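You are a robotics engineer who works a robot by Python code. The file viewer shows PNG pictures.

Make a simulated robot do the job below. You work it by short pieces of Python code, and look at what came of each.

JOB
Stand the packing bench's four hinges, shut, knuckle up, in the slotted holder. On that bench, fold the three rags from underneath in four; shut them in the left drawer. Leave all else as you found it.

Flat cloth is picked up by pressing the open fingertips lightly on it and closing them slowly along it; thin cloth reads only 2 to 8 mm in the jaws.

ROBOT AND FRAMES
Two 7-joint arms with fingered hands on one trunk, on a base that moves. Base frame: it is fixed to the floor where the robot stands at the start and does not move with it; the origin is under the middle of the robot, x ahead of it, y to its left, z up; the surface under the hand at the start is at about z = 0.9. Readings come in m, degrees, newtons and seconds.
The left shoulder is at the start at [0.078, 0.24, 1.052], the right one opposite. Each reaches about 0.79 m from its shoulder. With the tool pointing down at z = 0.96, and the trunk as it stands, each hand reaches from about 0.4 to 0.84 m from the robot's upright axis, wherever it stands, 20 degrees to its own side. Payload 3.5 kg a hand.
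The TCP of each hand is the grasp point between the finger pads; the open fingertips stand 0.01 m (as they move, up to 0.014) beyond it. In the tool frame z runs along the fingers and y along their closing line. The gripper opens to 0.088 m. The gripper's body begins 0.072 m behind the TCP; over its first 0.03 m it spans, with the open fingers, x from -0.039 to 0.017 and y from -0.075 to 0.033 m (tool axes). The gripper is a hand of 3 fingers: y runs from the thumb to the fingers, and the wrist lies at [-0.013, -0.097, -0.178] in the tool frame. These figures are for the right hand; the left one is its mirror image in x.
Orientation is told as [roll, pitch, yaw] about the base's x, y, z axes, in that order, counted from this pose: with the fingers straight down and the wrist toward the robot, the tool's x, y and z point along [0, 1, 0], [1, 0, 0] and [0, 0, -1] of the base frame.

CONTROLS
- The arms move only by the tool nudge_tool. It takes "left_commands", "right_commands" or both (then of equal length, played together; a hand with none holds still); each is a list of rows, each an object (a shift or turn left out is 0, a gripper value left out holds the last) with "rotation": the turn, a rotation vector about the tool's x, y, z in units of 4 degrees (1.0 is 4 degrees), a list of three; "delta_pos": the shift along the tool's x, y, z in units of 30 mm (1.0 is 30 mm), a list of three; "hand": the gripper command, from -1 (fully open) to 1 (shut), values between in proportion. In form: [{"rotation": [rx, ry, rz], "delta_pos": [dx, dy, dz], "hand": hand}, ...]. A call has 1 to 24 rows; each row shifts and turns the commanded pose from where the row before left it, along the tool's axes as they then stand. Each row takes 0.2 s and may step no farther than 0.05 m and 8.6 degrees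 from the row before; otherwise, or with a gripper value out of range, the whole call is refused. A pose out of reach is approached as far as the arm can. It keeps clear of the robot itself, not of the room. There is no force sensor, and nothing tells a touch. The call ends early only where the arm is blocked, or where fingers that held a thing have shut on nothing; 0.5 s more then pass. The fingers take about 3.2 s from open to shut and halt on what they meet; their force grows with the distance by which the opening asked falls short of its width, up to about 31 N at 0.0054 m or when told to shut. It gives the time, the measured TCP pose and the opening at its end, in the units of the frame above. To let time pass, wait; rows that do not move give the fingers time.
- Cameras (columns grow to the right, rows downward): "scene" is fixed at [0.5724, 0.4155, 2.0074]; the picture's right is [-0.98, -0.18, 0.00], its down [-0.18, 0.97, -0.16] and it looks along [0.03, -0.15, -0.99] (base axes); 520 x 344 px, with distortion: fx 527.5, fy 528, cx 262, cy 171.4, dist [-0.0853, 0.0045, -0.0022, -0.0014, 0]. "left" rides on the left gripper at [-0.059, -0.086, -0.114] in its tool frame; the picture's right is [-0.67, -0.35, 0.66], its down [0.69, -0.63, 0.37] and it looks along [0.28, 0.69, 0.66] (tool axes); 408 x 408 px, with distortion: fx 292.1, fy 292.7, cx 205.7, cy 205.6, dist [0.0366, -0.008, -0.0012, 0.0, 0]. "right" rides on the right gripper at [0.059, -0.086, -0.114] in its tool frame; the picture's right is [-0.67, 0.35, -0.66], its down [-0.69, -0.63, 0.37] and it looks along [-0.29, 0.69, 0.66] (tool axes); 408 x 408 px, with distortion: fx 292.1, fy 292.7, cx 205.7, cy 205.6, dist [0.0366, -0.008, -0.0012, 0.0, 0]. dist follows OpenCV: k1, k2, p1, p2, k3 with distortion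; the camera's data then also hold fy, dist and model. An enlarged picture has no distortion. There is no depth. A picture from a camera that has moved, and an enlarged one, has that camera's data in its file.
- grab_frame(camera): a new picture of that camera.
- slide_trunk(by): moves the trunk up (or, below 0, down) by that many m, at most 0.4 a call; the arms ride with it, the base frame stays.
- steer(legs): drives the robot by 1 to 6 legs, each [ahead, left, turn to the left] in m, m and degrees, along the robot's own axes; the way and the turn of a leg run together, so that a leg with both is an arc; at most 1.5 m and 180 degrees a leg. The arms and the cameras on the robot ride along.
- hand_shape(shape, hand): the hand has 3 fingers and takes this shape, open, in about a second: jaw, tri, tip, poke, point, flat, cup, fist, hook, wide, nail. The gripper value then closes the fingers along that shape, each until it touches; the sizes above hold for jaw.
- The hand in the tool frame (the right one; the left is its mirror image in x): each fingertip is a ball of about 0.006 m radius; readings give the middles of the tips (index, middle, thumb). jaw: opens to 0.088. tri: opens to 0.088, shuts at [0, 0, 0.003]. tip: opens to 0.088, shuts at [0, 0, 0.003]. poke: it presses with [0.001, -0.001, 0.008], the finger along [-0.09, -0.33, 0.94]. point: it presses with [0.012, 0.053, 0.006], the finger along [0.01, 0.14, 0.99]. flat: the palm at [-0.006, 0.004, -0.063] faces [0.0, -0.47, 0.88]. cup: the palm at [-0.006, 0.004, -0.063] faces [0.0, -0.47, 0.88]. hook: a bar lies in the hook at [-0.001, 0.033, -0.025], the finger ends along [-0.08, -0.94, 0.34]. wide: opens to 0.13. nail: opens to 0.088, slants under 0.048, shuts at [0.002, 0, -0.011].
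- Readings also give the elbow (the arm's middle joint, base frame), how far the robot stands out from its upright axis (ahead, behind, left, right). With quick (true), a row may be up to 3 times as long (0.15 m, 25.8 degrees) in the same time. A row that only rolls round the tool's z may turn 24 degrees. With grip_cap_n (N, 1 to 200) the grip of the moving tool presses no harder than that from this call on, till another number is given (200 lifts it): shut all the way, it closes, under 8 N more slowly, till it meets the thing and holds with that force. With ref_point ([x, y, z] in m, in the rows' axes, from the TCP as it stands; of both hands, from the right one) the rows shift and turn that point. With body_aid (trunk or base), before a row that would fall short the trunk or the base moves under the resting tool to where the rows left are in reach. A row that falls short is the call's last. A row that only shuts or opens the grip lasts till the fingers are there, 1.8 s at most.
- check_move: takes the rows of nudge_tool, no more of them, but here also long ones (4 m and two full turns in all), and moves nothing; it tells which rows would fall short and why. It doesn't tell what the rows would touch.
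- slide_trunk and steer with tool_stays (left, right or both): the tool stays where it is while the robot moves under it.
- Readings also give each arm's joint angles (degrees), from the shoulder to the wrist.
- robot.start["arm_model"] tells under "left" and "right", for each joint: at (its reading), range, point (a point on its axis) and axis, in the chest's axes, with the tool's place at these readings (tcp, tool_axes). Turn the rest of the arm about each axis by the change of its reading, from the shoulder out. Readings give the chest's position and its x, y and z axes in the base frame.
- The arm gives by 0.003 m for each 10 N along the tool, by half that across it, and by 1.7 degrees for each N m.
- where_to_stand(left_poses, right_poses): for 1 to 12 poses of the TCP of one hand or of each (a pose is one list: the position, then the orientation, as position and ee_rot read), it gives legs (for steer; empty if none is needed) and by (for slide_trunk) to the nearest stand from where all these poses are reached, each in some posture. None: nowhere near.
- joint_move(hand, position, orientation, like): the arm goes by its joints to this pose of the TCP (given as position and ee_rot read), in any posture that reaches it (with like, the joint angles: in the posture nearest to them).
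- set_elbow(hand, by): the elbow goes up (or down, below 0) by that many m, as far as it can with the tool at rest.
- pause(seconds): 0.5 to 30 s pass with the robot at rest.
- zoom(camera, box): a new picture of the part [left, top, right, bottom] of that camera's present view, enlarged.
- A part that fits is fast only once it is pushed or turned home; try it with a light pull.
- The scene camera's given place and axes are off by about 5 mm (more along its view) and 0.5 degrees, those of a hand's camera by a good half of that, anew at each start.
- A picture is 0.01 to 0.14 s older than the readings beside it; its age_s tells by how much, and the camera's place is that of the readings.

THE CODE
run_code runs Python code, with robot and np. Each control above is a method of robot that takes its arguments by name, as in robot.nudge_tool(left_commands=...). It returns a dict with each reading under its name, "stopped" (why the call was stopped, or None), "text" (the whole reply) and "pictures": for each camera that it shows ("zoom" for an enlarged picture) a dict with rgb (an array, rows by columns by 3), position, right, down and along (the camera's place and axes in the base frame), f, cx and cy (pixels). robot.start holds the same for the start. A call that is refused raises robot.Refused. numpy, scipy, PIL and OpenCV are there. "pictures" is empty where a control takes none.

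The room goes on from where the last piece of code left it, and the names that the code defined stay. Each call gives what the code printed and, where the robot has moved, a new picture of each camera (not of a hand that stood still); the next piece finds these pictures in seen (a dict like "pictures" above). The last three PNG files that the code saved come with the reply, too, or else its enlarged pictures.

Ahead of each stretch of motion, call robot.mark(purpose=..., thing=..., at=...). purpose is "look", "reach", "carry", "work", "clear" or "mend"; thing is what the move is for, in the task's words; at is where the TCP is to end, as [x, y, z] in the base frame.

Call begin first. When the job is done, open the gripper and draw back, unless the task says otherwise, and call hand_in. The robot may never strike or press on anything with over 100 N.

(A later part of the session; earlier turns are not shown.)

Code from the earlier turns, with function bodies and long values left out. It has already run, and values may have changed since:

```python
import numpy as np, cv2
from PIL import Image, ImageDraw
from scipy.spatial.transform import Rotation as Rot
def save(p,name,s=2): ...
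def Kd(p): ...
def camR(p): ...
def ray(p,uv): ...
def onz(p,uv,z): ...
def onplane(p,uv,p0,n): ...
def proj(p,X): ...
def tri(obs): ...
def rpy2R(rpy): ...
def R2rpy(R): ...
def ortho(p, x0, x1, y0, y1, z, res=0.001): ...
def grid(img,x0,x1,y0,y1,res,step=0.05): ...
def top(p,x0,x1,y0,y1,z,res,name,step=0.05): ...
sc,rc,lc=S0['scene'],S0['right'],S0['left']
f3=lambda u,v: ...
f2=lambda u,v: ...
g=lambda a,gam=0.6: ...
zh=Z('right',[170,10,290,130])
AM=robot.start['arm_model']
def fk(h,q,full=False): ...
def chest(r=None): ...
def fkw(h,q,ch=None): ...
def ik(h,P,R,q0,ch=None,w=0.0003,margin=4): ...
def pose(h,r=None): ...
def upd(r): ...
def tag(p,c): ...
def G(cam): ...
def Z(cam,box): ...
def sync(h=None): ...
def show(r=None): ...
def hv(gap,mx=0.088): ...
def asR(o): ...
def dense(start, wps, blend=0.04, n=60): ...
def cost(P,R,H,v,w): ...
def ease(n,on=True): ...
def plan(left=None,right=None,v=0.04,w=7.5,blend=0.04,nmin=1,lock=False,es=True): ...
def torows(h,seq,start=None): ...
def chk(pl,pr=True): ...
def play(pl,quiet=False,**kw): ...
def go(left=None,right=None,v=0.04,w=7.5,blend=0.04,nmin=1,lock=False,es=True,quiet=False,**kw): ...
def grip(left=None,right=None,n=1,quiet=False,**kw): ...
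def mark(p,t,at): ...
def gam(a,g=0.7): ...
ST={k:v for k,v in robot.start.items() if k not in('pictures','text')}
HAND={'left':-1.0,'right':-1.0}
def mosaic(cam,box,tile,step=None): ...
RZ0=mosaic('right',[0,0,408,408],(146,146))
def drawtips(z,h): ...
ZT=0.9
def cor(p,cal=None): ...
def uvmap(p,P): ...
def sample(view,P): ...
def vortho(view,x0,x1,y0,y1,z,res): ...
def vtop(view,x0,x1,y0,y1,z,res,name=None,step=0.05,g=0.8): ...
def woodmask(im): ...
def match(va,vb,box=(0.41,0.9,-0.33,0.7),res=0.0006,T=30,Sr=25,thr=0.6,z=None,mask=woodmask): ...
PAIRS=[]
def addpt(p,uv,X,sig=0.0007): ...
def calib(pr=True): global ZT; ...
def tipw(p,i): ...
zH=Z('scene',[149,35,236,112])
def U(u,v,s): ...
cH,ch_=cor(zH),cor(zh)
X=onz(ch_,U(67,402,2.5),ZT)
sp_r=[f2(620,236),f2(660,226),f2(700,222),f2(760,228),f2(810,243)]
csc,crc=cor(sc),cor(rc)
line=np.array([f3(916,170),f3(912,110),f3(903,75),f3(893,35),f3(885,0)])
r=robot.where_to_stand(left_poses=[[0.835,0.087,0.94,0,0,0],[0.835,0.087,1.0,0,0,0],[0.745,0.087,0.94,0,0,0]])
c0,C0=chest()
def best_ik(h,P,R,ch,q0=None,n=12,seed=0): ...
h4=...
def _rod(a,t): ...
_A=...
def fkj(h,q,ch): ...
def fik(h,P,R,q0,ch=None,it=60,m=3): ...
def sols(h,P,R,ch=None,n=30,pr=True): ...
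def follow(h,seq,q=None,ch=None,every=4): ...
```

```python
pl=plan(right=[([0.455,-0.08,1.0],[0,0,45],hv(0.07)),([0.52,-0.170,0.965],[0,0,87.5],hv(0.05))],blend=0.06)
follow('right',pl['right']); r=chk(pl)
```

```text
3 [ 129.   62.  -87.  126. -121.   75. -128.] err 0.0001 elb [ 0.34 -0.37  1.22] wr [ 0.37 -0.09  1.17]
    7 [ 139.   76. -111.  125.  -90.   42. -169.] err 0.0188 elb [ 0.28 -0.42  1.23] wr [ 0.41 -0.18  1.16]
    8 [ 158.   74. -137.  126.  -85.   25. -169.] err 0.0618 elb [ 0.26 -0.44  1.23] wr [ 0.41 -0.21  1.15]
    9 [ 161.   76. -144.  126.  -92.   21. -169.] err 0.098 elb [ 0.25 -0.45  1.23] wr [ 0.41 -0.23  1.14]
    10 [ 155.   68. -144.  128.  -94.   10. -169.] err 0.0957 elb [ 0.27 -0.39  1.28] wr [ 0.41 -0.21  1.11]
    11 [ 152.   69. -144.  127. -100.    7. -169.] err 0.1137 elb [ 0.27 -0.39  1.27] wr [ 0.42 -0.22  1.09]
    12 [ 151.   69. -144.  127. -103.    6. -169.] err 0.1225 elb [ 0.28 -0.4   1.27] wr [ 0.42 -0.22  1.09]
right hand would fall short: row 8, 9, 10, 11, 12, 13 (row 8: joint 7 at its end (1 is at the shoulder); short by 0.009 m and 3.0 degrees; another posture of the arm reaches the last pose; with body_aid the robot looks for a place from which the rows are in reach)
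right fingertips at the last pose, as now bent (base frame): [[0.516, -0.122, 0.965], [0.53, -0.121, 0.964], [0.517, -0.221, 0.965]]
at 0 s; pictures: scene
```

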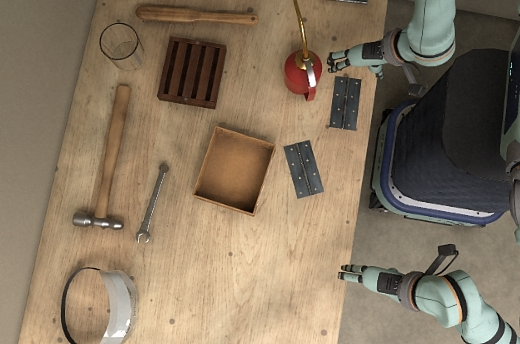

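```python
h5=r'''
def pen(h,q,Q,zmin):
    rg=np.array(AM[h]['range']);m=np.minimum(q-rg[:,0],rg[:,1]-q)
    return np.sum(np.clip(30-m,0,None)**2)/900+np.clip(zmin-Q[3][2],0,None)**2/0.01
def followN(h,seq,q=None,ch=None,every=6,zmin=1.08,pr=True):
    ch=ch or chest();q=np.array(ST[h+'_joint angles'] if q is None else q,float);worst=0;mm=999;rg=np.array(AM[h]['range']);tr=[];jump=0
    for i,s in enumerate(seq):
        qo=q.copy();q,e,Q=fik(h,s[0],s[1],q,ch)
        J=fkj(h,np.radians(q),ch)[2];n=np.linalg.svd(J)[2][-1];best=(pen(h,q,Q,zmin)+e*300,q,e,Q)
        for sg in(-6,6):
            q2,e2,Q2=fik(h,s[0],s[1],q+sg*n,ch,it=15);c=pen(h,q2,Q2,zmin)+e2*300+0.003
            if c<best[0]: best=(c,q2,e2,Q2)
        _,q,e,Q=best;worst=max(worst,e);mm=min(mm,np.minimum(q-rg[:,0],rg[:,1]-q).min());tr.append((q,Q));jump=max(jump,np.abs(q-qo).max())
        if pr and(i%every==every-1 or i==len(seq)-1): print('   ',i,q.round(0),'err',round(e,4),'elb',Q[3].round(2),'wr',Q[5].round(2))
    return q,worst,mm,jump,tr
def seqof(start,wps,v=0.03,w=6,blend=0.04):
    P,R,H=dense((np.array(start[0],float),asR(start[1]),0),wps,blend);c=cost(P,R,H*0,v,w);n=int(np.ceil(c[-1]))+1
    idx=np.round(np.interp(np.linspace(0,c[-1],n+1)[1:],c,np.arange(len(c)))).astype(int)
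    return [(P[i],R[i].as_matrix(),0) for i in idx]
'''
open('h5.py','w').write(h5); exec(h5)
chd=(c0+[0.11,0,0],C0)
qC=fik('right',np.array([0.525,-0.17,0.97]),rpy2R([0,0,93]),[103,74,-86,97,-66,69,102],chd)[0];print(qC.round(0))
for yaw in(90,60,45,20,0):
  for pit in(-45,-65,-90):
    pp=([0.58,0.05,1.2],[0,pit,yaw])
    q,wo,mm,ju,tr=followN('right',seqof(([0.525,-0.17,0.97],[0,0,93]),[([0.5,-0.17,1.15],[0,pit/3,93]),pp]),qC,chd,pr=False)
    o=[]
    for yd in(97,-83):
        q2,wo2,mm2,ju2,_=followN('right',seqof(pp,[([0.5,-0.2,1.15],[0,-10,yd*0.6+yaw*0.4]),([0.5,-0.27,0.91],[0,0,yd])]),q,chd,pr=False);o.append((round(wo2,3),q2.round(0).tolist()))
    print(yaw,pit,q.round(0),round(wo,3),round(mm),round(ju),tr[-1][1][3].round(2),o)
print('D -83');sols('right',[0.5,-0.27,0.91],[0,0,-83],chd);
print('A 0');sols('right',[0.455,0.073,0.91],[0,0,0],chd);
```

```text
[110.  90. -83. 122. -65.  68. 116.]
90 -45 [109.  59. -57.  99. -44.  41. 133.] 0.0 23 6 [ 0.47 -0.38  1.15] [(np.float64(0.0), [124.0, 103.0, -115.0, 123.0, -61.0, 69.0, 87.0]), (np.float64(0.301), [34.0, 92.0, 8.0, 107.0, -161.0, 161.0, 169.0])]
90 -65 [ 96.  59. -51. 106. -11.  23. 104.] 0.0 23 7 [ 0.47 -0.4   1.09] [(np.float64(0.0), [123.0, 104.0, -114.0, 123.0, -61.0, 69.0, 87.0]), (np.float64(0.054), [156.0, 63.0, -144.0, 128.0, 132.0, -90.0, 169.0])]
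90 -90 [ 75.  42. -36. 108.  15.  21.  63.] 0.0 23 9 [ 0.48 -0.36  0.97] [(np.float64(0.0), [124.0, 103.0, -116.0, 123.0, -61.0, 69.0, 86.0]), (np.float64(0.054), [156.0, 63.0, -144.0, 128.0, 132.0, -90.0, 169.0])]
60 -45 [ 164.   65. -121.  119.  -21.  -10.  165.] 0.0 6 24 [ 0.35 -0.37  1.32] [(np.float64(0.0), [126.0, 103.0, -118.0, 122.0, -61.0, 69.0, 86.0]), (np.float64(0.054), [156.0, 63.0, -144.0, 128.0, 132.0, -90.0, 169.0])]
60 -65 [ 139.   70. -100.  128.  -16.  -36.  156.] 0.0 8 22 [ 0.4  -0.4   1.24] [(np.float64(0.0), [108.0, 104.0, -97.0, 123.0, -62.0, 71.0, 88.0]), (np.float64(0.054), [156.0, 63.0, -144.0, 128.0, 132.0, -90.0, 169.0])]
60 -90 [ 90.  56. -58. 128. -34. -47. 141.] 0.0 13 11 [ 0.48 -0.39  1.06] [(np.float64(0.0), [49.0, 99.0, -31.0, 121.0, -71.0, 80.0, 93.0]), (np.float64(0.054), [156.0, 63.0, -144.0, 128.0, 132.0, -90.0, 169.0])]
45 -45 [ 161.   65. -109.  124.   47.  -35.  115.] 0.029 3 76 [ 0.36 -0.36  1.31] [(np.float64(0.001), [34.0, 86.0, -8.0, 120.0, 151.0, -95.0, -27.0]), (np.float64(0.054), [156.0, 63.0, -144.0, 128.0, 132.0, -90.0, 169.0])]
45 -65 [ 157.   63. -114.  133.   11.  -60.  156.] 0.0 5 29 [ 0.38 -0.36  1.3 ] [(np.float64(0.001), [35.0, 86.0, -8.0, 120.0, 151.0, -95.0, -27.0]), (np.float64(0.054), [156.0, 63.0, -144.0, 128.0, 132.0, -90.0, 169.0])]
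45 -90 [ 93.  52. -60. 133. -14. -70. 125.] 0.0 6 15 [ 0.49 -0.37  1.07] [(np.float64(0.001), [35.0, 86.0, -8.0, 120.0, 151.0, -95.0, -27.0]), (np.float64(0.072), [51.0, -20.0, 14.0, 136.0, -15.0, -161.0, 89.0])]
20 -45 [158.  54. -96. 124.  75. -80. 128.] 0.082 3 107 [ 0.38 -0.31  1.32] [(np.float64(0.0), [38.0, 92.0, -15.0, 120.0, 152.0, -88.0, -34.0]), (np.float64(0.054), [156.0, 63.0, -144.0, 128.0, 132.0, -90.0, 169.0])]
20 -65 [ 140.   50.  -85.  133.   56. -109.  144.] 0.031 3 83 [ 0.44 -0.3   1.26] [(np.float64(0.0), [37.0, 90.0, -13.0, 120.0, 152.0, -90.0, -32.0]), (np.float64(0.054), [156.0, 63.0, -144.0, 128.0, 132.0, -90.0, 169.0])]
20 -90 [ 132.   43.  -95.  133.   34. -134.  162.] 0.02 3 39 [ 0.48 -0.28  1.23] [(np.float64(0.03), [128.0, 103.0, -120.0, 122.0, 158.0, -69.0, -56.0]), (np.float64(0.054), [51.0, -20.0, 14.0, 136.0, -15.0, -161.0, 89.0])]
0 -45 [ 160.   41.  -93.  115.   97. -110.  145.] 0.115 3 123 [ 0.38 -0.24  1.33] [(np.float64(0.0), [35.0, 86.0, -9.0, 120.0, 151.0, -94.0, -28.0]), (np.float64(0.054), [156.0, 63.0, -144.0, 128.0, 132.0, -90.0, 169.0])]
0 -65 [ 157.   36.  -97.  123.   88. -131.  168.] 0.079 3 97 [ 0.4  -0.22  1.32] [(np.float64(0.0), [34.0, 86.0, -8.0, 120.0, 151.0, -95.0, -27.0]), (np.float64(0.054), [156.0, 63.0, -144.0, 128.0, 132.0, -90.0, 169.0])]
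0 -90 [ 113.   28.  -74.  124.   39. -158.  145.] 0.038 3 80 [ 0.52 -0.22  1.12] [(np.float64(0.026), [35.0, 87.0, -9.0, 120.0, 151.0, -93.0, -28.0]), (np.float64(0.044), [51.0, -20.0, 14.0, 136.0, -15.0, -161.0, 89.0])]
D -83
    [ 140.   72. -123.  138. -123.  113.  -52.] elb [ 0.4  -0.41  1.24] wr [ 0.48 -0.18  1.09]
    [ -42.  144.   62.  130. -124.  118.  -61.] elb [ 0.37 -0.41  1.21] wr [ 0.48 -0.18  1.09]
    [ 101.   76.  -78.  138. -161.  160.  -85.] elb [ 0.42 -0.45  1.13] wr [ 0.48 -0.18  1.09]
A 0
    [ 166.   16. -112.  124.  107.  -58.  152.] elb [ 0.36 -0.11  1.32] wr [0.36 0.06 1.09]
    [ 126.   22.  -84.  125.  112. -115.  169.] elb [ 0.5  -0.17  1.18] wr [0.36 0.06 1.09]
    [ 123.   22.  -82.  125. -148.  120.  -91.] elb [ 0.5  -0.18  1.16] wr [0.36 0.06 1.09]
at 0 s; pictures: none, as the robot has not moved
```

```python
def RT(z,y):
    z=np.array(z,float);z/=np.linalg.norm(z);y=np.array(y,float);y-=z*(y@z);y/=np.linalg.norm(y);return np.array([np.cross(y,z),y,z]).T
def dirv(az,el=0): return np.array([np.cos(np.radians(az))*np.cos(np.radians(el)),np.sin(np.radians(az))*np.cos(np.radians(el)),np.sin(np.radians(el))])
qR0=ST['right_joint angles']
print('(b) C yaw -87');qb,*_=followN('right',seqof(pose('right'),[([0.47,-0.173,0.97],[0,0,-87])]),qR0)
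for az in(90,60,30,0):
    for el in(0,-40):
        Rp=RT(dirv(az,el),[0,0,-1])
        q,wo,mm,ju,tr=followN('right',seqof(([0.47,-0.173,0.97],[0,0,-87]),[([0.47,-0.17,1.12],None),([0.58,0.05,1.17],Rp)]),qb,chd,pr=False);print(' ',az,el,q.round(0),round(wo,3),round(mm),round(ju),tr[-1][1][3].round(2))
print('(a) wide');qa,*_=followN('right',seqof(pose('right'),[([0.497,-0.165,0.97],[0,0,3])]),qR0)
for az in(90,60,30,0):
    Rp=RT(dirv(az),dirv(az-90))
    q,wo,mm,ju,tr=followN('right',seqof(([0.497,-0.165,0.97],[0,0,3]),[([0.47,-0.17,1.12],None),([0.58,0.05,1.17],Rp)]),qa,chd,pr=False);print(' ',az,q.round(0),round(wo,3),round(mm),round(ju),tr[-1][1][3].round(2))
print('(c) D')
qd=fik('right',np.array([0.5,-0.27,0.95]),rpy2R([0,0,-83]),[140,72,-123,138,-123,113,-52],chd)[0]
for az in(45,20,0,-30,-60):
    for el in(0,-40):
        Rp=RT(dirv(az,el),[0,0,1])
        q,wo,mm,ju,tr=followN('right',seqof(([0.5,-0.27,0.95],[0,0,-83]),[([0.5,-0.22,1.12],[0,0,-60]),([0.62,0.0,1.2],Rp)]),qd,chd,pr=False);print(' ',az,el,q.round(0),round(wo,3),round(mm),round(ju),tr[-1][1][3].round(2))
```

```text
(b) C yaw -87
    5 [ 138.   44.  -97.  116. -125.  110.  -87.] err 0.0 elb [ 0.35 -0.27  1.25] wr [ 0.37 -0.    1.16]
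    11 [ 138.   49. -103.  114. -122.  123.  -74.] err 0.0 elb [ 0.35 -0.3   1.25] wr [ 0.41 -0.04  1.15]
    15 [ 136.   54. -107.  110. -120.  130.  -67.] err 0.0 elb [ 0.34 -0.33  1.24] wr [ 0.45 -0.08  1.15]
  90 0 [107.  56. -49. 102. -80.  74. -35.] 0.0 8 21 [ 0.48 -0.37  1.14]
  90 -40 [134.  42. -69.  77. -98. 122. -58.] 0.0 8 21 [ 0.47 -0.27  1.24]
  60 0 [ 117.   60.  -57.  118. -107.   69.   17.] 0.0 8 21 [ 0.46 -0.37  1.19]
  60 -40 [ 134.   41.  -65.   83. -105.  122.  -22.] 0.0 8 21 [ 0.47 -0.26  1.24]
  30 0 [ 127.   48.  -61.  120. -136.   99.   46.] 0.0 8 21 [ 0.47 -0.31  1.22]
  30 -40 [ 138.   38.  -69.   83. -108.  123.    9.] 0.0 8 21 [ 0.46 -0.24  1.26]
  0 0 [ 146.   36.  -79.  107. -137.  115.   65.] 0.0 8 21 [ 0.43 -0.22  1.29]
  0 -40 [ 141.   31.  -71.   76. -115.  130.   33.] 0.0 8 21 [ 0.45 -0.2   1.27]
(a) wide
    5 [ 139.   68. -107.  128. -124.   75. -110.] err 0.0 elb [ 0.3  -0.39  1.24] wr [ 0.39 -0.13  1.15]
    7 [ 138.   77. -111.  129. -125.   71. -117.] err 0.0 elb [ 0.28 -0.43  1.23] wr [ 0.4  -0.18  1.15]
  90 [  88.   57.  -44.  130. -160.   52.  -40.] 0.03 3 29 [ 0.47 -0.4   1.06]
  60 [ 167.   49. -114.  133. -161.   75.   16.] 0.034 3 35 [ 0.35 -0.28  1.34]
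  30 [ 167.   29. -110.  123. -158.  116.    6.] 0.03 3 31 [ 0.36 -0.17  1.34]
  0 [ 167.   11. -111.   98. -152.  144.  -16.] 0.03 3 33 [ 0.35 -0.09  1.31]
(c) D
  45 0 [  58.   20.  -11.  125. -161.   30. -169.] 0.099 3 77 [ 0.44 -0.29  0.86]
  45 -40 [ 123.   74.  -73.  124. -147.   41. -112.] 0.0 8 9 [ 0.41 -0.42  1.2 ]
  20 0 [ 167.   60. -109.  124. -161.   74.  -88.] 0.152 3 9 [ 0.34 -0.33  1.33]
  20 -40 [ 152.   63.  -99.  127. -161.   75.  -96.] 0.0 3 9 [ 0.39 -0.36  1.29]
  0 0 [ 167.   -5. -144.   97. -161.  120.  -59.] 0.116 3 22 [ 0.35 -0.03  1.27]
  0 -40 [ 159.   49. -102.  121. -160.  102. -100.] 0.0 4 9 [ 0.38 -0.28  1.33]
  -30 0 [ 167.   -6. -143.   90. -161.  135.  -90.] 0.06 3 9 [ 0.34 -0.03  1.26]
  -30 -40 [ 167.   27. -111.  100. -151.  127. -108.] 0.0 3 8 [ 0.36 -0.17  1.34]
  -60 0 [ 167.  -10. -144.   77. -161.  152. -127.] 0.028 3 9 [ 0.34 -0.01  1.25]
  -60 -40 [ 167.    6. -127.   68. -147.  151. -133.] 0.0 3 9 [ 0.35 -0.07  1.3 ]
at 0 s; pictures: none, as the robot has not moved
```

```python
chd=(c0+[0.11,0,0],C0)
INS=([0.835,0.08,0.94],[0,0,0]); INS1=([0.80,0.1,1.03],[0,0,0])
qLi=fik('left',np.array(INS[0]),rpy2R(INS[1]),[134,32,-134,64,127,-44,63],chd)[0]
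qLi,*_=followN('left',[(np.array(INS[0]),rpy2R(INS[1]))]*10,qLi,chd,pr=False);print(qLi.round(0))
res=[]
for pos in([0.55,0.05,1.15],[0.55,0.15,1.1]):
 for az in(75,90,105,120,135):
  for el in(15,0,-20,-45):
    zR=dirv(az,el);RR=RT(zR,[0,0,-1]);RL=RT(RR[:,1],-zR)
    qR,woR,mmR,juR,trR=followN('right',seqof(([0.47,-0.173,0.97],[0,0,-87]),[([0.47,-0.17,1.12],None),(pos,RR)]),qb,chd,pr=False)
    qL,woL,mmL,juL,trL=followN('left',seqof(INS,[INS1,(np.array(pos)+[0.05,0.1,0.05],None),(pos,RL)]),qLi,chd,pr=False)
    print(pos,az,el,'R',qR.round(0),round(woR,3),round(juR),trR[-1][1][3].round(2),'L',qL.round(0),round(woL,3),round(mmL),round(juL))
```

```text
[ 126.   35. -117.   59.  116.  -55.   67.]
[0.55, 0.05, 1.15] 75 15 R [  88.   53.  -34.  127. -113.   63.    5.] 0.0 21 [ 0.48 -0.39  1.05] L [ 121.   53.  -57.   88.  161. -113.    9.] 0.031 3 11
[0.55, 0.05, 1.15] 75 0 R [ 103.   57.  -44.  120. -101.   72.   -1.] 0.0 21 [ 0.48 -0.38  1.13] L [ 105.   45.  -30.   90.  161. -125.   22.] 0.004 3 7
[0.55, 0.05, 1.15] 75 -20 R [136.  59. -77. 107. -76.  75. -15.] 0.0 21 [ 0.43 -0.35  1.25] L [  91.   42.  -16.   94.  156. -113.   15.] 0.0 8 9
[0.55, 0.05, 1.15] 75 -45 R [ 134.   42.  -66.   87. -101.  124.  -35.] 0.0 21 [ 0.47 -0.27  1.24] L [ 78.  50. -17. 100. 158. -81. -12.] 0.0 6 9
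[0.55, 0.05, 1.15] 90 15 R [ 90.  57. -40. 117. -82.  55. -24.] 0.0 21 [ 0.47 -0.4   1.07] L [ 118.   49.  -48.   89.  161. -126.   34.] 0.0 3 6
[0.55, 0.05, 1.15] 90 0 R [104.  58. -48. 111. -81.  70. -28.] 0.0 21 [ 0.47 -0.38  1.13] L [ 104.   47.  -30.   95.  153. -120.   33.] 0.0 11 6
[0.55, 0.05, 1.15] 90 -20 R [117.  52. -54. 101. -89.  95. -35.] 0.0 21 [ 0.48 -0.34  1.18] L [ 91.  52. -21. 103. 144. -96.  18.] 0.0 20 8
[0.55, 0.05, 1.15] 90 -45 R [134.  42. -69.  85. -99. 123. -53.] 0.0 21 [ 0.47 -0.27  1.25] L [ 78.  65. -24. 112. 148. -56. -14.] 0.0 16 11
[0.55, 0.05, 1.15] 105 15 R [ 97.  58. -51. 105. -56.  61. -57.] 0.0 21 [ 0.48 -0.39  1.1 ] L [ 119.   51.  -50.   92.  156. -122.   46.] 0.0 8 6
[0.55, 0.05, 1.15] 105 0 R [105.  55. -51. 101. -70.  79. -54.] 0.0 21 [ 0.48 -0.37  1.13] L [ 107.   53.  -35.  101.  144. -111.   43.] 0.0 20 6
[0.55, 0.05, 1.15] 105 -20 R [118.  50. -58.  93. -83. 100. -58.] 0.0 21 [ 0.48 -0.33  1.18] L [102.  70. -41. 112. 136. -71.  20.] 0.0 28 9
[0.55, 0.05, 1.15] 105 -45 R [135.  42. -71.  81. -97. 124. -71.] 0.0 21 [ 0.46 -0.26  1.25] L [ 77.  72. -24. 123. 123. -42.   7.] 0.0 19 11
[0.55, 0.05, 1.15] 120 15 R [104.  53. -59.  92. -46.  79. -83.] 0.0 21 [ 0.49 -0.36  1.12] L [ 124.   54.  -56.   95.  152. -116.   56.] 0.0 12 6
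[0.55, 0.05, 1.15] 120 0 R [111.  51. -60.  88. -61.  91. -79.] 0.0 21 [ 0.49 -0.34  1.15] L [ 114.   60.  -45.  106.  138. -102.   53.] 0.0 26 6
[0.55, 0.05, 1.15] 120 -20 R [121.  47. -63.  83. -79. 108. -81.] 0.0 21 [ 0.49 -0.31  1.19] L [ 99.  67. -33. 119. 120. -80.  47.] 0.0 25 6
[0.55, 0.05, 1.15] 120 -45 R [138.  41. -78.  77. -91. 122. -90.] 0.0 21 [ 0.46 -0.26  1.26] L [ 77.  71. -20. 133.  92. -50.  45.] 0.0 11 9
[0.55, 0.05, 1.15] 135 15 R [ 112.   46.  -71.   77.  -43.  100. -107.] 0.0 21 [ 0.5  -0.32  1.14] L [ 127.   56.  -60.   97.  149. -115.   70.] 0.0 15 6
[0.55, 0.05, 1.15] 135 0 R [ 120.   46.  -75.   75.  -54.  106. -107.] 0.0 21 [ 0.49 -0.3   1.18] L [124.  64. -57. 109. 134. -97.  66.] 0.0 29 6
[0.55, 0.05, 1.15] 135 -20 R [ 133.   44.  -84.   73.  -64.  112. -109.] 0.0 21 [ 0.47 -0.28  1.23] L [109.  70. -43. 125. 111. -82.  69.] 0.0 19 6
[0.55, 0.05, 1.15] 135 -45 R [ 138.   39.  -79.   73.  -94.  127. -109.] 0.0 21 [ 0.46 -0.24  1.26] L [ 81.  65. -20. 140.  79. -75.  75.] 0.0 4 8
[0.55, 0.15, 1.1] 75 15 R [  93.   38.  -50.  120. -133.   58.   19.] 0.0 21 [ 0.51 -0.3   1.05] L [ 115.   74.  -63.  103.  161. -105.   -6.] 0.032 3 13
[0.55, 0.15, 1.1] 75 0 R [ 102.   36.  -49.  114. -122.   74.    7.] 0.0 21 [ 0.52 -0.28  1.09] L [  93.   73.  -39.  102.  161. -103.   -6.] 0.04 3 11
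[0.55, 0.15, 1.1] 75 -20 R [ 115.   32.  -54.  100. -113.   94.   -6.] 0.0 21 [ 0.51 -0.24  1.15] L [  72.   45.    2.  100.  161. -128.   18.] 0.03 3 13
[0.55, 0.15, 1.1] 75 -45 R [ 133.   24.  -69.   76. -103.  115.  -28.] 0.0 21 [ 0.48 -0.18  1.22] L [  63.   34.   14.  102.  161. -118.   12.] 0.008 3 12
[0.55, 0.15, 1.1] 90 15 R [ 97.  43. -55. 112. -96.  43. -11.] 0.0 21 [ 0.51 -0.32  1.07] L [ 111.   70.  -53.  103.  161. -115.   17.] 0.003 3 7
[0.55, 0.15, 1.1] 90 0 R [ 101.   38.  -50.  106. -102.   69.  -17.] 0.0 21 [ 0.52 -0.29  1.09] L [  90.   66.  -27.  104.  158. -115.   18.] 0.0 6 7
[0.55, 0.15, 1.1] 90 -20 R [ 115.   34.  -55.   94. -102.   91.  -27.] 0.0 21 [ 0.51 -0.25  1.15] L [ 75.  71. -18. 108. 157. -92.  -1.] 0.0 7 9
[0.55, 0.15, 1.1] 90 -45 R [ 134.   25.  -71.   74. -100.  115.  -45.] 0.0 21 [ 0.48 -0.18  1.22] L [ 54.  68.  -5. 111. 161. -72. -22.] 0.0 3 12
[0.55, 0.15, 1.1] 105 15 R [ 97.  40. -55. 100. -69.  53. -49.] 0.0 21 [ 0.51 -0.31  1.07] L [ 112.   72.  -55.  105.  156. -111.   29.] 0.0 8 7
[0.55, 0.15, 1.1] 105 0 R [102.  36. -50.  95. -87.  75. -45.] 0.0 21 [ 0.52 -0.28  1.09] L [ 99.  78. -42. 111. 150. -96.  19.] 0.0 14 8
[0.55, 0.15, 1.1] 105 -20 R [113.  31. -54.  86. -97.  97. -50.] 0.0 21 [ 0.51 -0.24  1.14] L [ 72.  78. -16. 116. 144. -79.   9.] 0.0 20 8
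[0.55, 0.15, 1.1] 105 -45 R [ 129.   22.  -64.   70. -110.  124.  -66.] 0.0 21 [ 0.49 -0.17  1.2 ] L [ 46.  84.  -4. 122. 154. -46. -27.] 0.0 6 14
[0.55, 0.15, 1.1] 120 15 R [ 99.  34. -56.  85. -60.  73. -76.] 0.0 21 [ 0.52 -0.28  1.07] L [ 117.   74.  -60.  108.  151. -107.   41.] 0.0 13 7
[0.55, 0.15, 1.1] 120 0 R [102.  29. -47.  81. -84.  92. -70.] 0.0 21 [ 0.52 -0.25  1.08] L [107.  83. -52. 116. 142. -88.  31.] 0.0 22 6
[0.55, 0.15, 1.1] 120 -20 R [113.  26. -51.  75. -99. 109. -74.] 0.0 21 [ 0.52 -0.22  1.13] L [ 76.  89. -24. 125. 132. -65.  21.] 0.0 19 7
[0.55, 0.15, 1.1] 120 -45 R [ 126.   19.  -58.   65. -120.  133.  -88.] 0.0 21 [ 0.49 -0.16  1.18] L [ 32. 104.   2. 132. 157. -18. -36.] 0.0 7 49
[0.55, 0.15, 1.1] 135 15 R [ 115.   31.  -79.   67.  -37.   91. -109.] 0.0 21 [ 0.52 -0.23  1.13] L [ 126.   77.  -71.  111.  147. -101.   53.] 0.0 17 6
[0.55, 0.15, 1.1] 135 0 R [109.  25. -56.  65. -76. 106. -98.] 0.0 21 [ 0.52 -0.21  1.11] L [125.  87. -72. 121. 135. -80.  45.] 0.0 23 7
[0.55, 0.15, 1.1] 135 -20 R [120.  24. -62.  63. -89. 114. -99.] 0.0 21 [ 0.51 -0.19  1.16] L [ 90.  96. -38. 132. 117. -60.  43.] 0.0 12 6
[0.55, 0.15, 1.1] 135 -45 R [ 131.   19.  -67.   60. -110.  129. -105.] 0.0 21 [ 0.48 -0.15  1.2 ] L [ 40. 122.  -9. 141. -15.  -7. 142.] 0.005 3 59
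at 0 s; pictures: none, as the robot has not moved
```

```python
pl=plan(right=[([0.458,-0.09,0.995],[0,0,-45],hv(0.07)),([0.470,-0.1745,0.955],[0,0,-86.9],hv(0.05))],blend=0.06)
r=chk(pl)
if 'short' not in r['text']:
    mark('reach','first shut hinge',[0.470,-0.1745,0.955]); play(pl)
    print(ST['right_fingertips'])
    RZ1=mosaic('right',[0,0,408,408],(146,146)); R1=G('right'); save(gam(R1['rgb']),'a.png',2)
```

```text
every row is in reach
right fingertips at the last pose, as now bent (base frame): [[0.476, -0.224, 0.954], [0.463, -0.226, 0.953], [0.466, -0.125, 0.955]]
t 3.7 stopped: None base [-0.0004, 0.0003, -0.1] trunk [-0.141, 0.313]
  left [0.3713, 0.425, 1.0005] [-0.1, 0.0, 0.0] gap 0.0876 jaw q [-25.1, 81.0, 69.7, 129.3, 120.9, -100.1, 57.8] elb [0.038, 0.54, 1.047] | off mm [ 0.3 -0.1  0.2] deg 0.1
  right [0.4695, -0.1751, 0.9567] [-0.1, 0.1, -86.9] gap 0.0504 jaw q [135.1, 54.0, -107.7, 111.8, -119.3, 127.3, -64.4] elb [0.344, -0.329, 1.236] | off mm [-0.5 -0.6  1.7] deg 0.1
[[0.0055, 0.0308, 0.0044], [-0.0085, 0.0314, 0.0029], [-0.0001, -0.0319, 0.0029]]
at 4 s; pictures: scene, right, a.png
```

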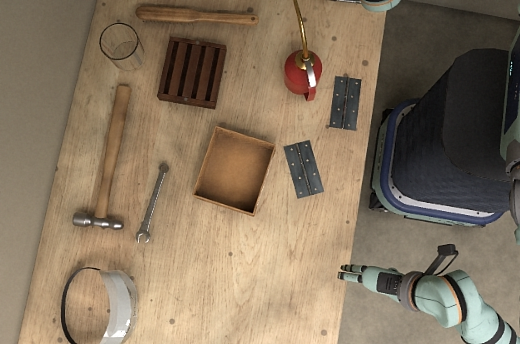

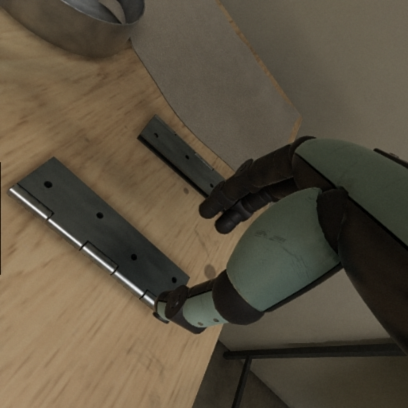

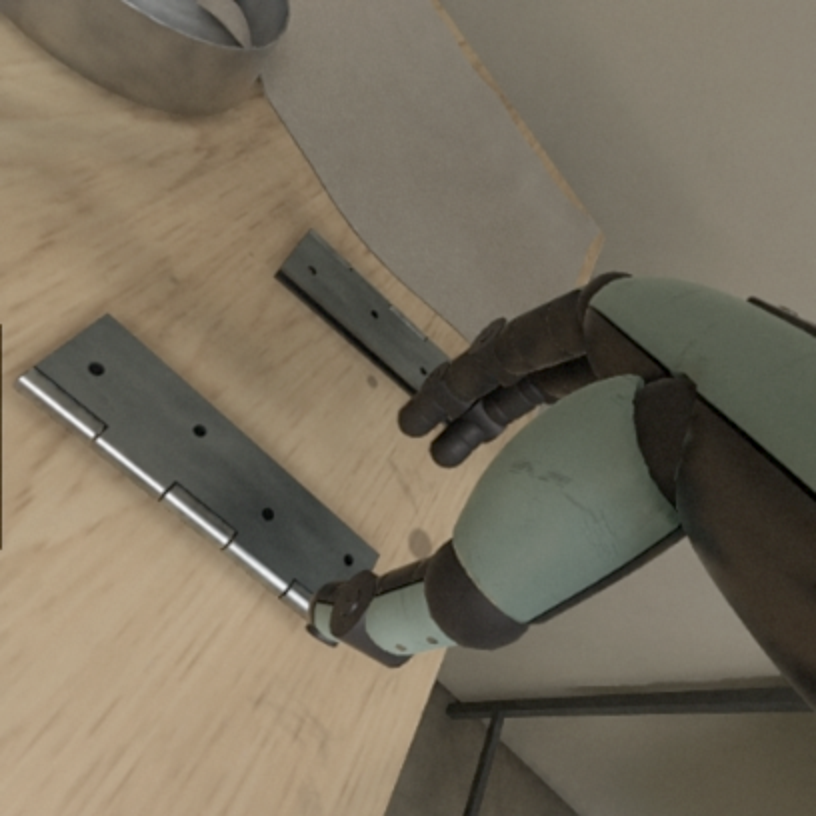

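```python
def darkwood(im):
    f=cv2.GaussianBlur(im,(0,0),2).astype(float);s=f.sum(2)+1e-6
    r,b=f[...,0]/s,f[...,2]/s
    return (s>200)&(r>0.375)&(r<0.47)&(b>0.19)&(b<0.295)
SZ1=mosaic('scene',[0,0,520,344],(174,116))
PAIRS.append(match(RZ0,RZ1,box=(0.41,0.65,-0.32,0.05),res=0.0004,mask=darkwood)); PAIRS.append(match(SZ1,RZ1,box=(0.41,0.7,-0.2,0.05),res=0.0005,T=24,mask=darkwood))
PAIRS[0]=match(SZ1,RZ0,box=(0.41,0.9,-0.2,0.3),mask=darkwood,T=24)
calib()
a=vtop(RZ1,0.42,0.57,-0.31,-0.14,ZT+0.008,0.0002,step=0.01);b=vtop(RZ0,0.42,0.57,-0.31,-0.14,ZT+0.008,0.0002,step=0.01)
Image.fromarray(np.hstack([a,b])).save('a.png')
zc1=Z('right',[0,150,68,218]); zc2=Z('right',[120,100,188,168]);save(gam(np.hstack([zc1['rgb'],zc2['rgb']]),0.6),'b.png',2)
```

```text
scene [-0.27 -0.06  0.58] [-2.   2.2  6.2] sd [0.14 0.16 0.1 ] [3.  2.8 2. ]
left [-0.08  0.01 -0.3 ] [ 3.7 -1.  -0.4] sd [0.11 0.1  0.1 ] [0.6 0.5 1.2]
right [-0.08 -0.1   0.27] [-0.8  3.5 -1.4] sd [0.08 0.07 0.07] [0.4 0.4 0.5]
ZT 0.9013 +- 0.0007 [(91, 0.1), (174, 0.07), (42, 0.04), (11, 0.06)]
[[0.2, 0.2], [-0.7, -1.0], [0.1, 0.6], [0.9, -0.7], [0.9, -0.5], [-0.5, -0.3]]
at 4 s; pictures: a.png, b.png
```

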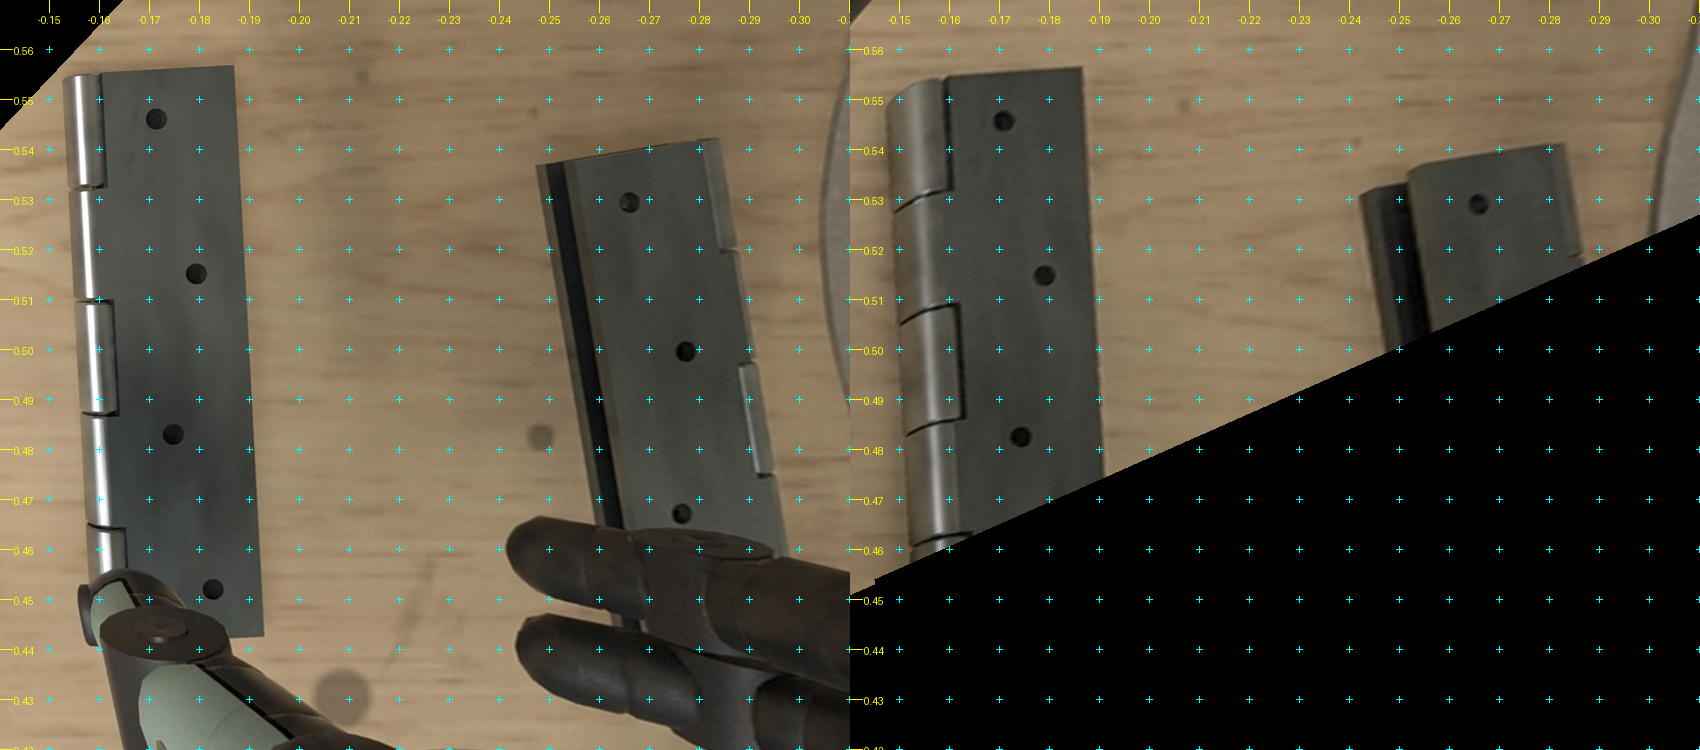

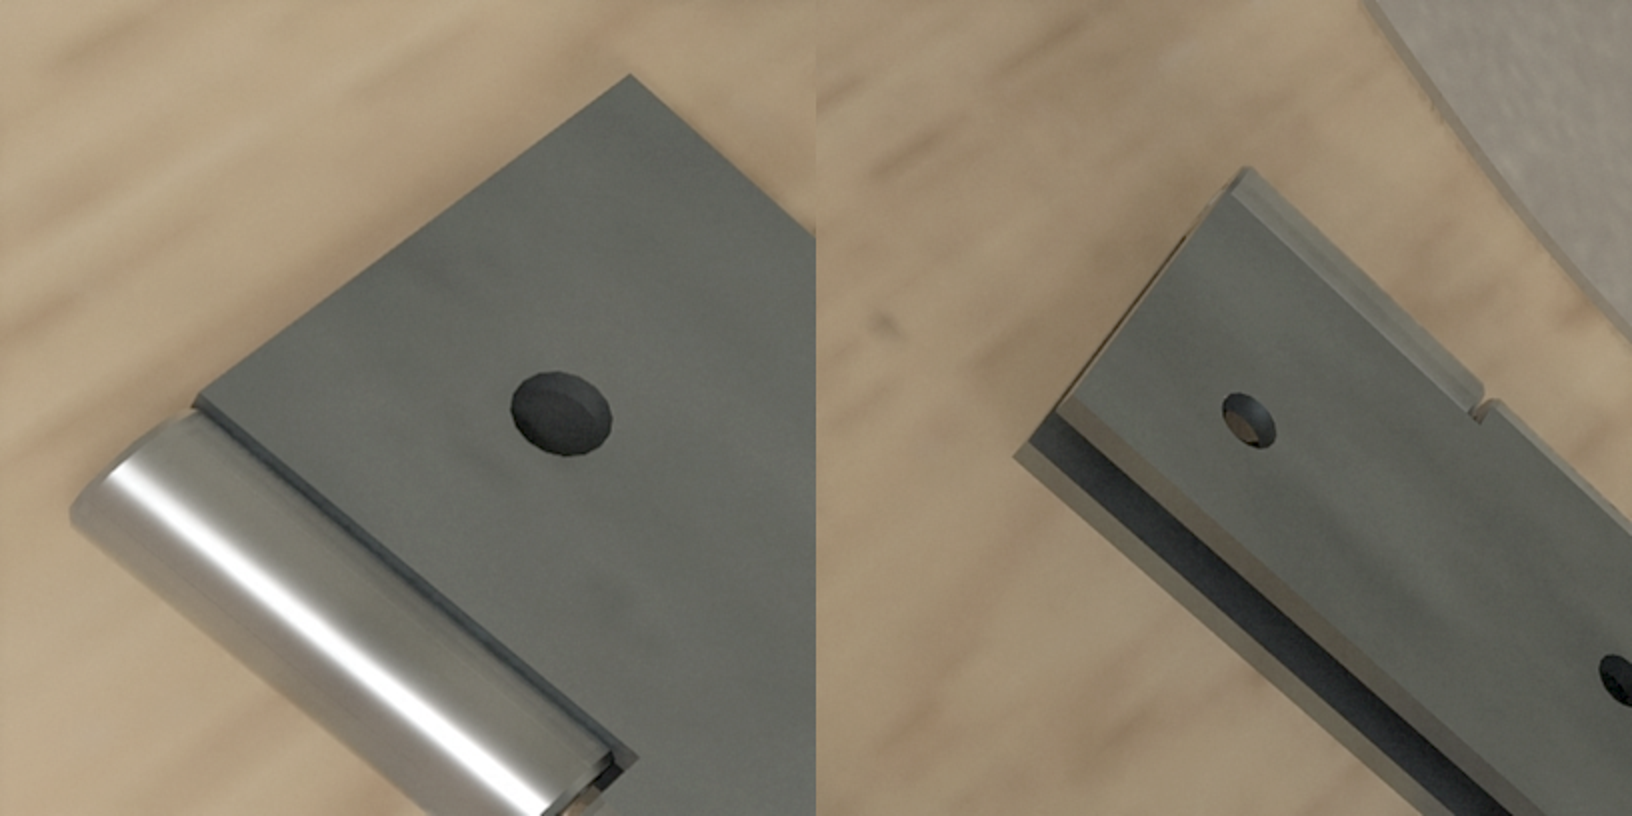

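```python
gC=np.array([0.4725,-0.1750,ZT+0.0090])
mark('reach','first shut hinge',gC)
go(right=[(gC+[0,0,0.012],[0,0,-87],hv(0.046)),(gC,None,None)],v=0.015)
print(ST['right_fingertips'])
z=Z('right',[100,170,270,340]);save(gam(z['rgb']),'a.png',2)
```

```text
t 4.7 stopped: None base [-0.0004, 0.0003, -0.1] trunk [-0.141, 0.313]
  left [0.3715, 0.4249, 1.0004] [-0.1, 0.0, 0.0] gap 0.0876 jaw q [-25.1, 80.9, 69.5, 129.3, 120.8, -100.0, 57.8] elb [0.038, 0.54, 1.048] | off mm [ 0.5 -0.2  0.1] deg 0.1
  right [0.4714, -0.1756, 0.9111] [-0.2, 0.0, -86.9] gap 0.046 jaw q [127.6, 52.4, -106.3, 112.6, -123.0, 124.7, -58.9] elb [0.363, -0.33, 1.205] | off mm [-1.1 -0.6  0.8] deg 0.2
[[0.005, 0.0291, 0.004], [-0.0091, 0.0289, 0.0031], [0.0, -0.0297, 0.003]]
at 5 s; pictures: scene, right, a.png
```

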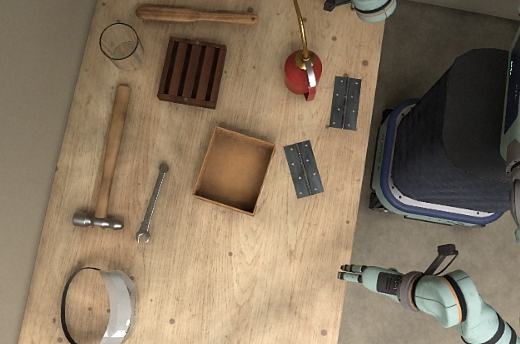

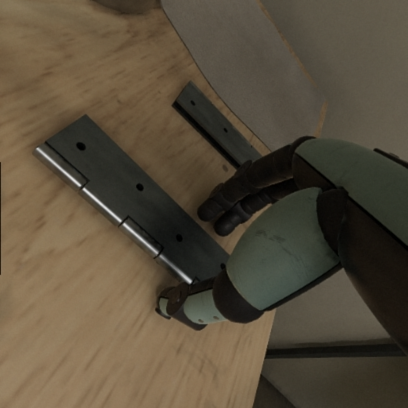

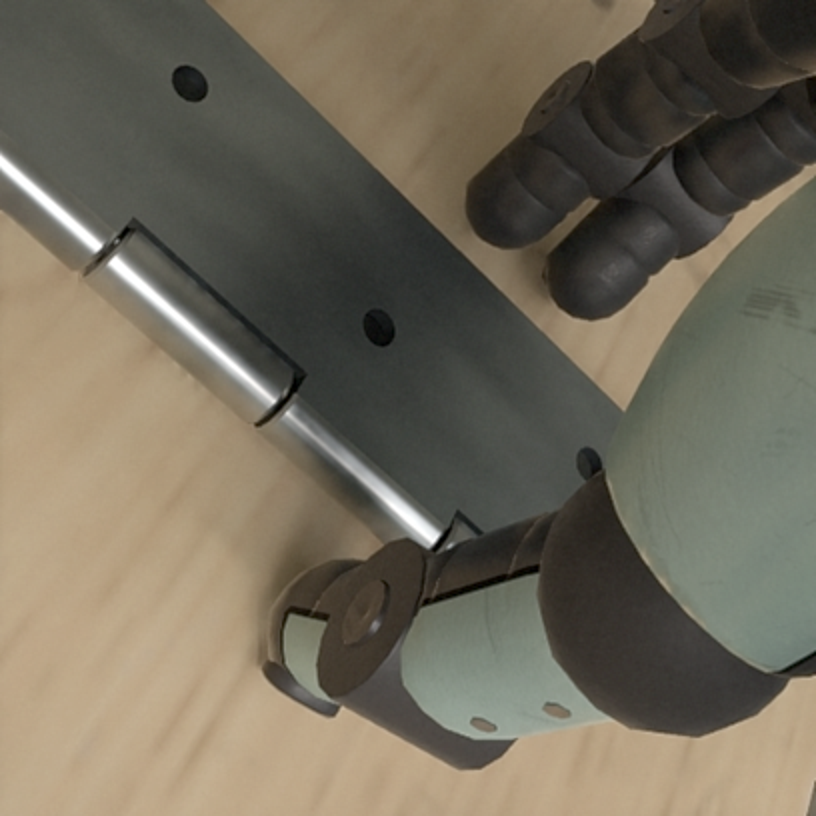

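```python
grip(right=hv(0.020),grip_cap_n=16); print(ST['right_fingertips'])
if 0.028<ST['right_finger_gap']<0.037:
    mark('carry','first shut hinge',gC+[0,0,0.04])
    go(right=[(gC+[0,0,0.04],)],v=0.012); print(ST['right_fingertips'])
z=Z('right',[10,90,270,350]);save(gam(z['rgb']),'a.png',2)
```

```text
t 6.0 stopped: None base [-0.0004, 0.0003, -0.1] trunk [-0.141, 0.313]
  left [0.3707, 0.4252, 1.0005] [-0.1, 0.0, 0.0] gap 0.0876 jaw q [-25.1, 81.0, 69.4, 129.3, 120.7, -99.9, 57.8] elb [0.038, 0.54, 1.048] | off mm [-0.3  0.1  0.2] deg 0.1
  right [0.4712, -0.1751, 0.9146] [0.0, 0.1, -86.9] gap 0.0258 jaw q [127.9, 52.6, -106.2, 112.5, -122.9, 124.8, -59.2] elb [0.362, -0.33, 1.207] | off mm [-1.3 -0.1  4.3] deg 0.1
[[0.0049, 0.0152, 0.0016], [-0.0085, 0.0188, 0.0014], [-0.0002, -0.014, 0.0005]]
at 6 s; pictures: scene, right, a.png
```

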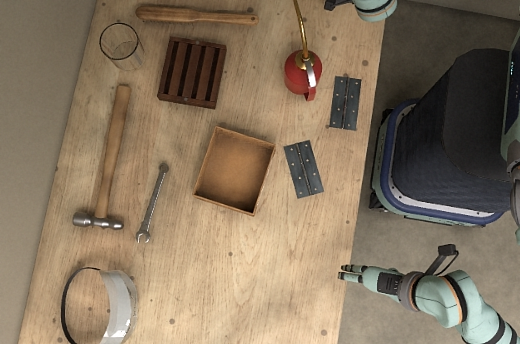

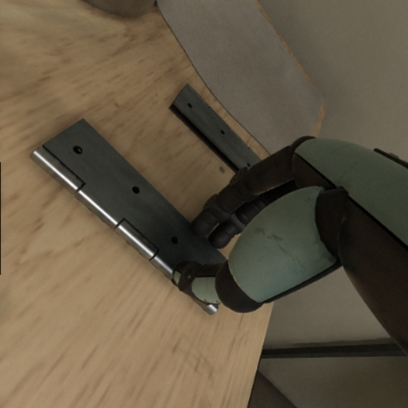

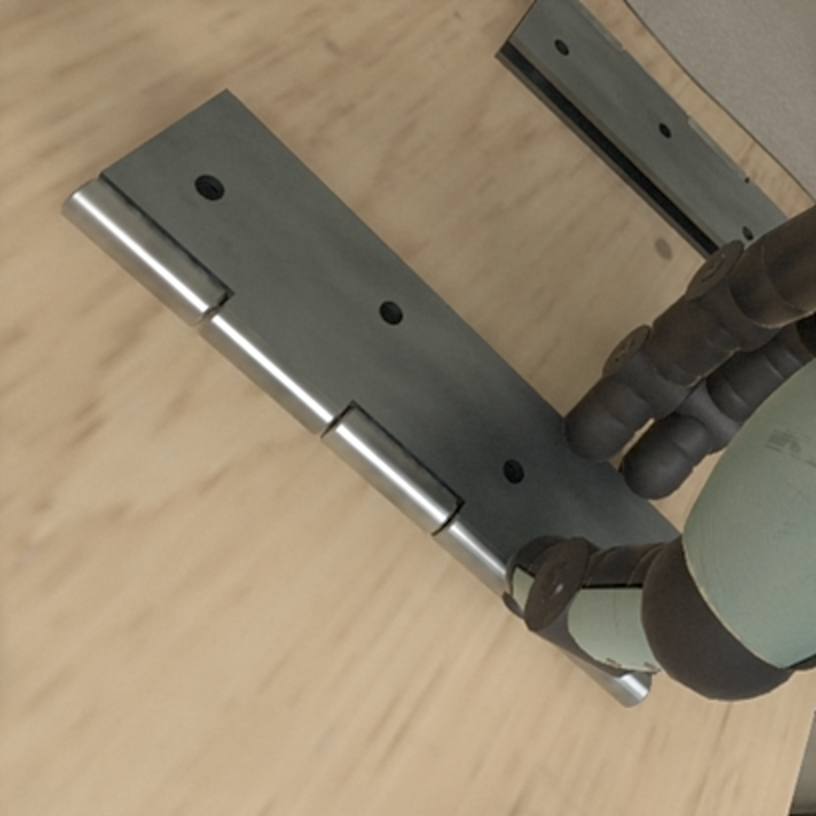

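```python
mark('mend','first shut hinge',[0.479,-0.1745,0.93])
go(right=[([0.479,-0.1745,0.93],None,hv(0.04))],v=0.012)
r=upd(robot.hand_shape(shape='nail',hand='right'));HAND['right']=-1;show();print(ST['right_fingertips'])
nail88=G('right')
grip(right=hv(0.045));print(ST['right_fingertips'])
z=Z('right',[110,160,290,340]);save(gam(z['rgb'],0.55),'a.png',2.2); save(gam(nail88['rgb'],0.6),'b.png',2)
Rv=mosaic('right',[0,60,300,360],(150,150));vtop(Rv,0.42,0.57,-0.22,-0.13,ZT+0.008,0.0002,'c.png',step=0.01);
```

```text
t 6.9 stopped: None base [-0.0004, 0.0003, -0.1] trunk [-0.141, 0.313]
  left [0.3708, 0.4252, 1.0005] [-0.1, 0.0, 0.0] gap 0.0876 jaw q [-25.1, 80.9, 69.6, 129.3, 120.8, -100.0, 57.8] elb [0.038, 0.54, 1.047] | off mm [-0.2  0.1  0.2] deg 0.1
  right [0.4776, -0.1755, 0.9314] [-0.1, 0.1, -86.9] gap 0.0382 jaw q [130.4, 52.8, -106.9, 110.8, -121.9, 125.9, -62.5] elb [0.357, -0.329, 1.218] | off mm [-1.4 -1.   1.4] deg 0.2
t 7.8 stopped: None base [-0.0004, 0.0003, -0.1] trunk [-0.141, 0.313]
  left [0.371, 0.4251, 1.0006] [-0.1, 0.0, 0.0] gap 0.0876 jaw q [-25.1, 80.9, 69.6, 129.3, 120.8, -100.1, 57.8] elb [0.038, 0.54, 1.047] | off mm [0.  0.  0.3] deg 0.1
  right [0.4778, -0.1755, 0.9312] [-0.1, 0.1, -86.9] gap 0.0782 nail q [130.4, 52.8, -106.9, 110.8, -121.9, 125.9, -62.5] elb [0.357, -0.329, 1.218] | off mm [-1.2 -1.   1.2] deg 0.2
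[[-0.0004, 0.0487, 0.0022], [-0.0085, -0.0032, -0.0383], [0.0004, -0.0496, 0.0011]]
t 9.5 stopped: None base [-0.0004, 0.0003, -0.1] trunk [-0.141, 0.313]
  left [0.371, 0.4251, 1.0005] [-0.1, 0.0, 0.0] gap 0.0876 jaw q [-25.1, 80.9, 69.6, 129.3, 120.8, -100.0, 57.8] elb [0.038, 0.54, 1.047] | off mm [0.  0.  0.2] deg 0.1
  right [0.4778, -0.1755, 0.9312] [-0.1, 0.1, -86.9] gap 0.0446 nail q [130.4, 52.8, -106.9, 110.8, -121.9, 125.9, -62.5] elb [0.357, -0.329, 1.218] | off mm [-1.2 -1.   1.2] deg 0.2
[[0.0004, 0.0277, -0.0095], [-0.0078, -0.0023, -0.0385], [-0.0004, -0.0285, -0.0112]]
at 10 s; pictures: scene, right, a.png, b.png, c.png
```

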